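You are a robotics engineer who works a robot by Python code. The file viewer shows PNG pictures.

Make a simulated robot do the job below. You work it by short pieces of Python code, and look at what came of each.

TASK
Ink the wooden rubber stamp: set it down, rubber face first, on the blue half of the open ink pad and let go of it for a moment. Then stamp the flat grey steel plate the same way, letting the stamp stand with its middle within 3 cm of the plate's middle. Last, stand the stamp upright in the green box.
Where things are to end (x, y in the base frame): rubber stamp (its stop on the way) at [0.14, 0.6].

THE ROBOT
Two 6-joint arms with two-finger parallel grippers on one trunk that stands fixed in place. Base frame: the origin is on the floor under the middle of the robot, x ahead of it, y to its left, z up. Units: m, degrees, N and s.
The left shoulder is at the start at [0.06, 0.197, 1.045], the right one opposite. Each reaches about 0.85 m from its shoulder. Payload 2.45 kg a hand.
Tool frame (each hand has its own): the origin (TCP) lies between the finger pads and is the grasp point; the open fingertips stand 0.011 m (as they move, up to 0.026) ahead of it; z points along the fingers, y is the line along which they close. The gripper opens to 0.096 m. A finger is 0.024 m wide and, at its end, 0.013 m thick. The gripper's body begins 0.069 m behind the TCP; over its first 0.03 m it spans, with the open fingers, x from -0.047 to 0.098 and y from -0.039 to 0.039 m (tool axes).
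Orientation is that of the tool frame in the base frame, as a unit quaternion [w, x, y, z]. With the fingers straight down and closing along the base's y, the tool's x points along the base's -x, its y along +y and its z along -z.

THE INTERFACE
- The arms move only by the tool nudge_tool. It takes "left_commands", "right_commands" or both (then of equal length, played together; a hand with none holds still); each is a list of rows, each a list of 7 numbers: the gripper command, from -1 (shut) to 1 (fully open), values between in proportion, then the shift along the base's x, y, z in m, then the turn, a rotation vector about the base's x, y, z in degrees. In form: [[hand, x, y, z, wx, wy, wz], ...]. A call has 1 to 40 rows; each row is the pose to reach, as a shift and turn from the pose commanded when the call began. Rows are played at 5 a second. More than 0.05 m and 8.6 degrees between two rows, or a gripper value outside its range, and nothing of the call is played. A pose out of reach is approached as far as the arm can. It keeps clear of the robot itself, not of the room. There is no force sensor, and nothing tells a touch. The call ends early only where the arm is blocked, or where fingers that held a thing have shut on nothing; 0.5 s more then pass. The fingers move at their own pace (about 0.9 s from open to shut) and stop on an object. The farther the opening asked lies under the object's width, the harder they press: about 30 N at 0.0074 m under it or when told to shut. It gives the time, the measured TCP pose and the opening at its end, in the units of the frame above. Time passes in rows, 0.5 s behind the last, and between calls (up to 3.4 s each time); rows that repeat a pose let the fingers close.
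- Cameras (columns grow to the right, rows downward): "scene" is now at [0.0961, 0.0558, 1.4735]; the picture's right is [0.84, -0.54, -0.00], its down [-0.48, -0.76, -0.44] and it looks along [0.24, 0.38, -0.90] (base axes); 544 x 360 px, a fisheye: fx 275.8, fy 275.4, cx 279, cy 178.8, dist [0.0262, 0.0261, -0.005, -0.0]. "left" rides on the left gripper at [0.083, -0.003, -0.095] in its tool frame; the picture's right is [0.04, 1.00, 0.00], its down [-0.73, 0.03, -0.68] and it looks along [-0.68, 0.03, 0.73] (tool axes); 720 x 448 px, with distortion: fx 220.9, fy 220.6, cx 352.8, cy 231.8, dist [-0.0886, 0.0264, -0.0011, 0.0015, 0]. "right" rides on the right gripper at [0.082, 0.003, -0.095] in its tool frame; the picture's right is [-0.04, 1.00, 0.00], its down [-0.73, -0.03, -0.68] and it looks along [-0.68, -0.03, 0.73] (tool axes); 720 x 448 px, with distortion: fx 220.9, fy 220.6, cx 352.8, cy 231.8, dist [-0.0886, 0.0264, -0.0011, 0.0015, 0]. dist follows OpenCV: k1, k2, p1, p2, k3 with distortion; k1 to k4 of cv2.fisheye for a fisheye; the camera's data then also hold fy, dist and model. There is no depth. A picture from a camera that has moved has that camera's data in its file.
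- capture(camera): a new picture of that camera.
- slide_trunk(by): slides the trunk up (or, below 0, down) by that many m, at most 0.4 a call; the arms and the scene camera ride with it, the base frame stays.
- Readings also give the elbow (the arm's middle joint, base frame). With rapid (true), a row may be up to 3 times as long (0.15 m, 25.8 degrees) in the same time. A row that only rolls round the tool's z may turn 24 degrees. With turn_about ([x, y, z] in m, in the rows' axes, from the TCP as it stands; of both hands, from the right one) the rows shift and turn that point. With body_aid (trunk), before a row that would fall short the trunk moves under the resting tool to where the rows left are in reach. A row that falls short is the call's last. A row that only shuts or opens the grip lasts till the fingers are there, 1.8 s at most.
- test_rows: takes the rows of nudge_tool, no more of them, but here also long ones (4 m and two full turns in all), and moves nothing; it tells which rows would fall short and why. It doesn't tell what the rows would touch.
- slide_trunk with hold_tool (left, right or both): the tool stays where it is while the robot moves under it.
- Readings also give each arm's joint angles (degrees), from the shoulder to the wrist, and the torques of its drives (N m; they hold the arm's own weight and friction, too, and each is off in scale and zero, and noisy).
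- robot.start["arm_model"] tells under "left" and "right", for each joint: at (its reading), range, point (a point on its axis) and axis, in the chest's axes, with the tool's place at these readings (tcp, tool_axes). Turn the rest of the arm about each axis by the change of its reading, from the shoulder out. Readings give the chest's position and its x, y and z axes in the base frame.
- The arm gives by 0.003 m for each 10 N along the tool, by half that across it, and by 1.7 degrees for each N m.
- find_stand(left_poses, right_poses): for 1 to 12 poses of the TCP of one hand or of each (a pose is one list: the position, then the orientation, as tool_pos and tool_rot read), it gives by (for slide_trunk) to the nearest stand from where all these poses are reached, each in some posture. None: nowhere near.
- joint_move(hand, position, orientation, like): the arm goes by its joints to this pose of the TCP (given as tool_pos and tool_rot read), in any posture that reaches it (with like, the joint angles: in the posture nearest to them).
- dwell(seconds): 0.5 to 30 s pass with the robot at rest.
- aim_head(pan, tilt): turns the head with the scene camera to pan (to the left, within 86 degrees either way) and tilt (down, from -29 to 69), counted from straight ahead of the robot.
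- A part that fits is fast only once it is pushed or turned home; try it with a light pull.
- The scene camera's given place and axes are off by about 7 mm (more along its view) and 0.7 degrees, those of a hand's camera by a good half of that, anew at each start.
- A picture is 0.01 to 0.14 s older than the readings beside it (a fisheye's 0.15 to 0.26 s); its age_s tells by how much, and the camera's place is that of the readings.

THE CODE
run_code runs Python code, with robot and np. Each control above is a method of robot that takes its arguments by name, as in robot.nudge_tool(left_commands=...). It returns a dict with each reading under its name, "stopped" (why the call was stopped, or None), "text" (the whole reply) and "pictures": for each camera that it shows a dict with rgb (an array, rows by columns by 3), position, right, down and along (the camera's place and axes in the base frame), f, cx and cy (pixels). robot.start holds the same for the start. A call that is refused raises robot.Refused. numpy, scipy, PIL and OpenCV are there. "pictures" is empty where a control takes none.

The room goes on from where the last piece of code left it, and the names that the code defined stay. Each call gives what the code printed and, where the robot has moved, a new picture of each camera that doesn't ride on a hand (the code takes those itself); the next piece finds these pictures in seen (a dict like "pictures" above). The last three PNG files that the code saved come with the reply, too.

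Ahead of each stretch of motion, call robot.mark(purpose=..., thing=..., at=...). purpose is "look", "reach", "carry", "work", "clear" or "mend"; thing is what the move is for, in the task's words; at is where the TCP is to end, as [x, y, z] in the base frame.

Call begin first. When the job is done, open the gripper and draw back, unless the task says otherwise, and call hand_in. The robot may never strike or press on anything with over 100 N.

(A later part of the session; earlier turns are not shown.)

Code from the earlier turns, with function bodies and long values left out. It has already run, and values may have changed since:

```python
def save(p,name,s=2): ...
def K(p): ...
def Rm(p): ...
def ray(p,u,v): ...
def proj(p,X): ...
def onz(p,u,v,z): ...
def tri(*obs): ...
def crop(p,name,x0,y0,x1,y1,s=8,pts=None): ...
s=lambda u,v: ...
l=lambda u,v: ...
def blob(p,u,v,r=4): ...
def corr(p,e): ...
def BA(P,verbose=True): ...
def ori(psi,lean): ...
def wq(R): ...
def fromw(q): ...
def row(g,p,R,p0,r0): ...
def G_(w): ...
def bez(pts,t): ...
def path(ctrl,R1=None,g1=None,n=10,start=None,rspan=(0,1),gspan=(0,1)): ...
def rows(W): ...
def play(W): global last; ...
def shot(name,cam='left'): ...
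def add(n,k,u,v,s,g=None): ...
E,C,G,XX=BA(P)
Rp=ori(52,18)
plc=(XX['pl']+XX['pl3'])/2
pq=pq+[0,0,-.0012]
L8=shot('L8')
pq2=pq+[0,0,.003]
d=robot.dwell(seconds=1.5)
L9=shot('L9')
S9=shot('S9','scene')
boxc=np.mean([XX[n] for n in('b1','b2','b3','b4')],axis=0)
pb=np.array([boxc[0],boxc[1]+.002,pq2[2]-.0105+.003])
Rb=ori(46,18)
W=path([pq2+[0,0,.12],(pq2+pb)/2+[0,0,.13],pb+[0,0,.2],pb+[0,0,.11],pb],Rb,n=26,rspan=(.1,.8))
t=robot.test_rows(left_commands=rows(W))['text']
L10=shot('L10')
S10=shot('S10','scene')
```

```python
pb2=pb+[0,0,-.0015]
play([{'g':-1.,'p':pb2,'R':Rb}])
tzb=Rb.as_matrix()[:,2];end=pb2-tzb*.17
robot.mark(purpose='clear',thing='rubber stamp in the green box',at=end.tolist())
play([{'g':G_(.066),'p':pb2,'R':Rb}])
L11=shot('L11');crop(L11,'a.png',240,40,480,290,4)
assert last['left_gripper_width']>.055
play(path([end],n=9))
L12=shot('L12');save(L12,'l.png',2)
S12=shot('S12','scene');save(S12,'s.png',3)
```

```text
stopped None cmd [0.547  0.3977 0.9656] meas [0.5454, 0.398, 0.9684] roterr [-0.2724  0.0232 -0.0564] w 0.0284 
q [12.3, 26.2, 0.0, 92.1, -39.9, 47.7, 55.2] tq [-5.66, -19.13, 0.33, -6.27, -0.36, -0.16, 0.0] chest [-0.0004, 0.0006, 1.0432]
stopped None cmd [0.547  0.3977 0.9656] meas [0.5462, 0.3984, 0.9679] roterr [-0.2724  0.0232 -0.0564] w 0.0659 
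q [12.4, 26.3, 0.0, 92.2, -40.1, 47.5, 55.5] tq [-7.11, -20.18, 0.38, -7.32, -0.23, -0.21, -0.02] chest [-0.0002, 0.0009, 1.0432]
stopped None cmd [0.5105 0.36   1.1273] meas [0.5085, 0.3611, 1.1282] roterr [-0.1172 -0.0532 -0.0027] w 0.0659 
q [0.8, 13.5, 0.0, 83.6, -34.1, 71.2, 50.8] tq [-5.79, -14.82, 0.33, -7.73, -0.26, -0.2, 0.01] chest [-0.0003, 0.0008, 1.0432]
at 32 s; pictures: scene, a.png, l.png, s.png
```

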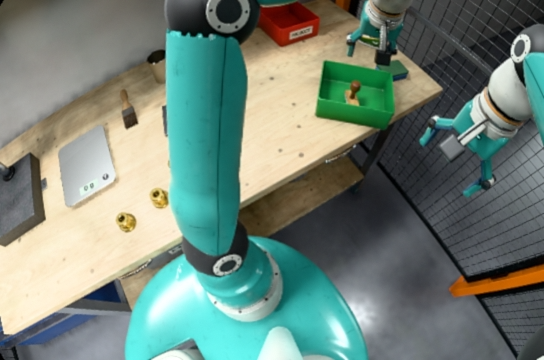

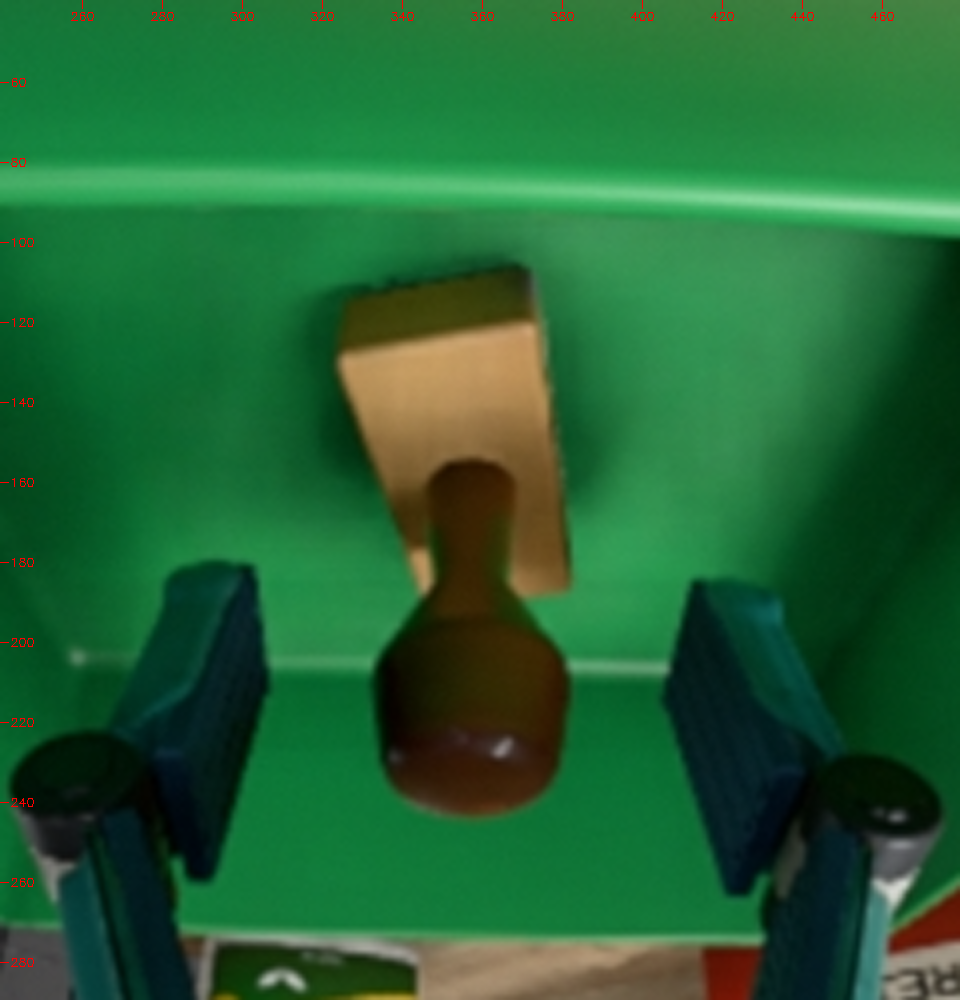

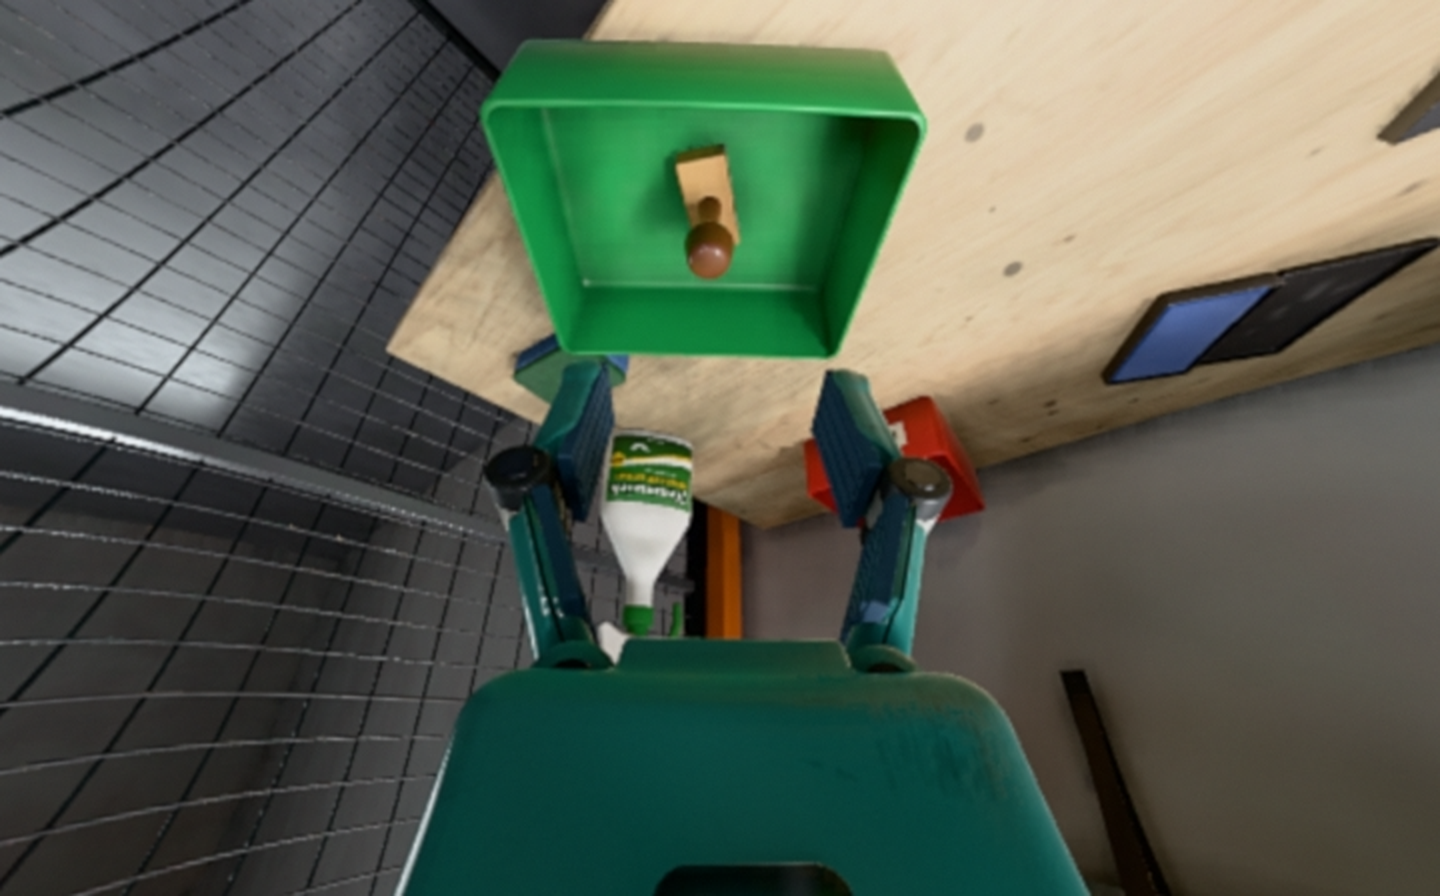

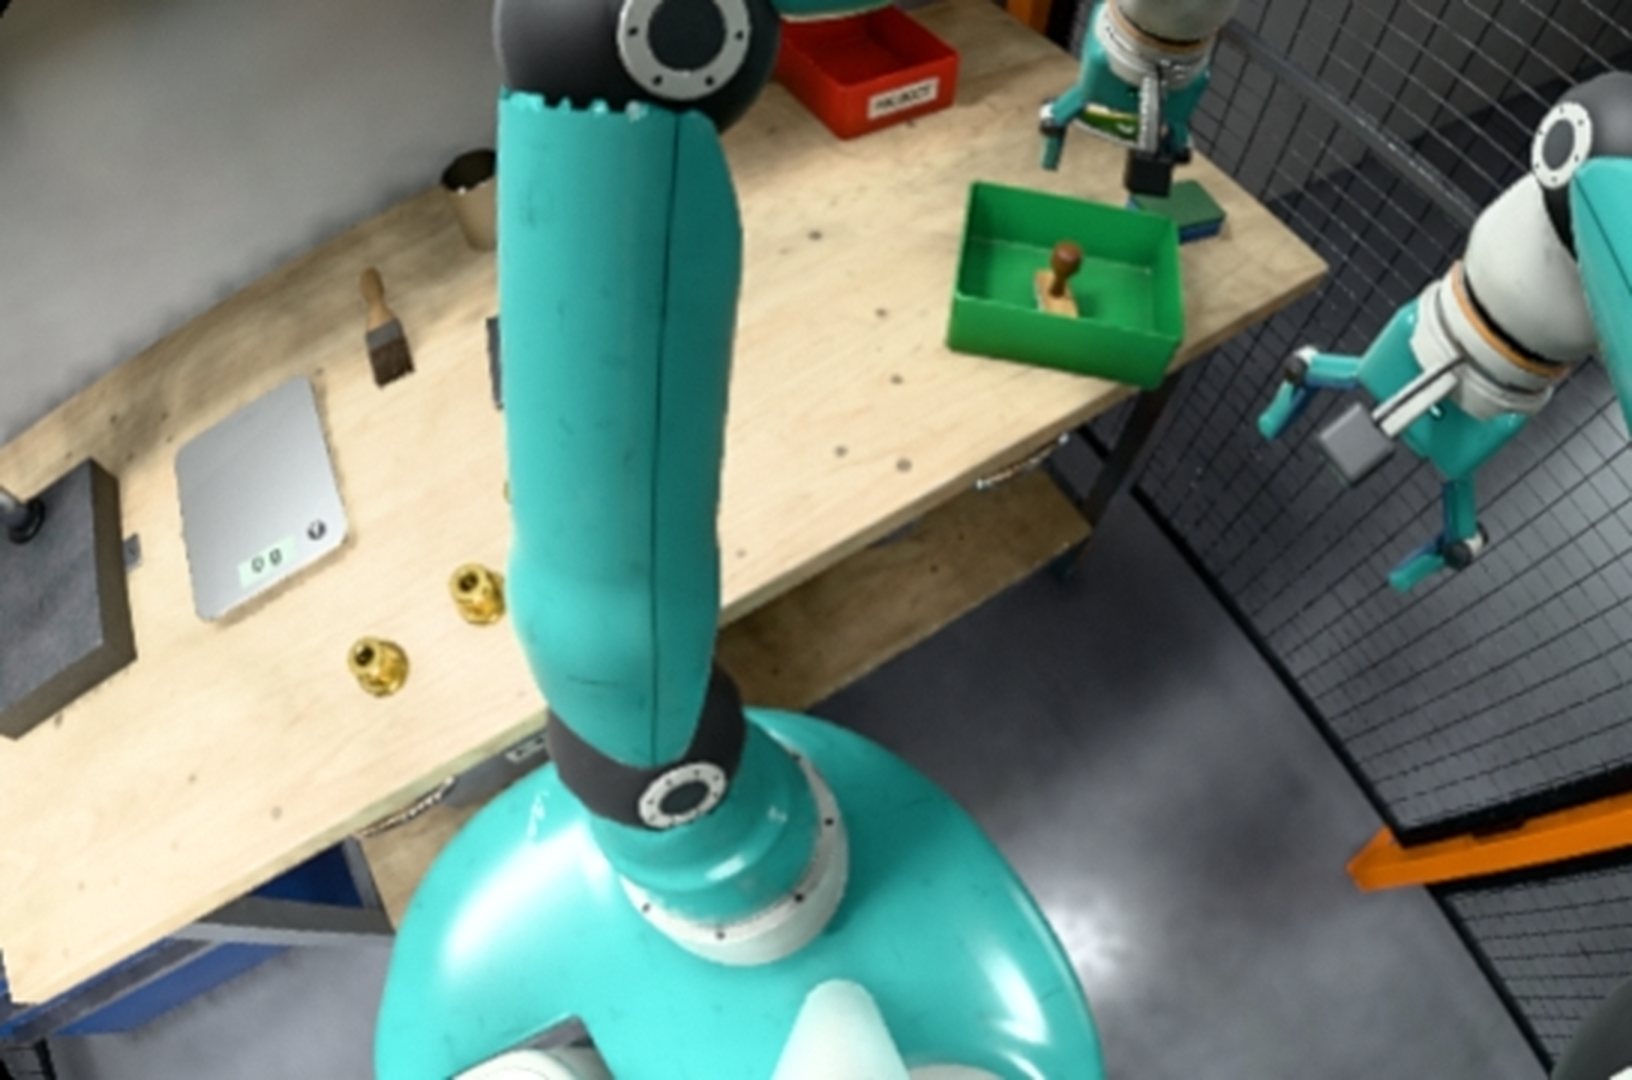

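Request:
hand_in()

```text
Handed in.
```

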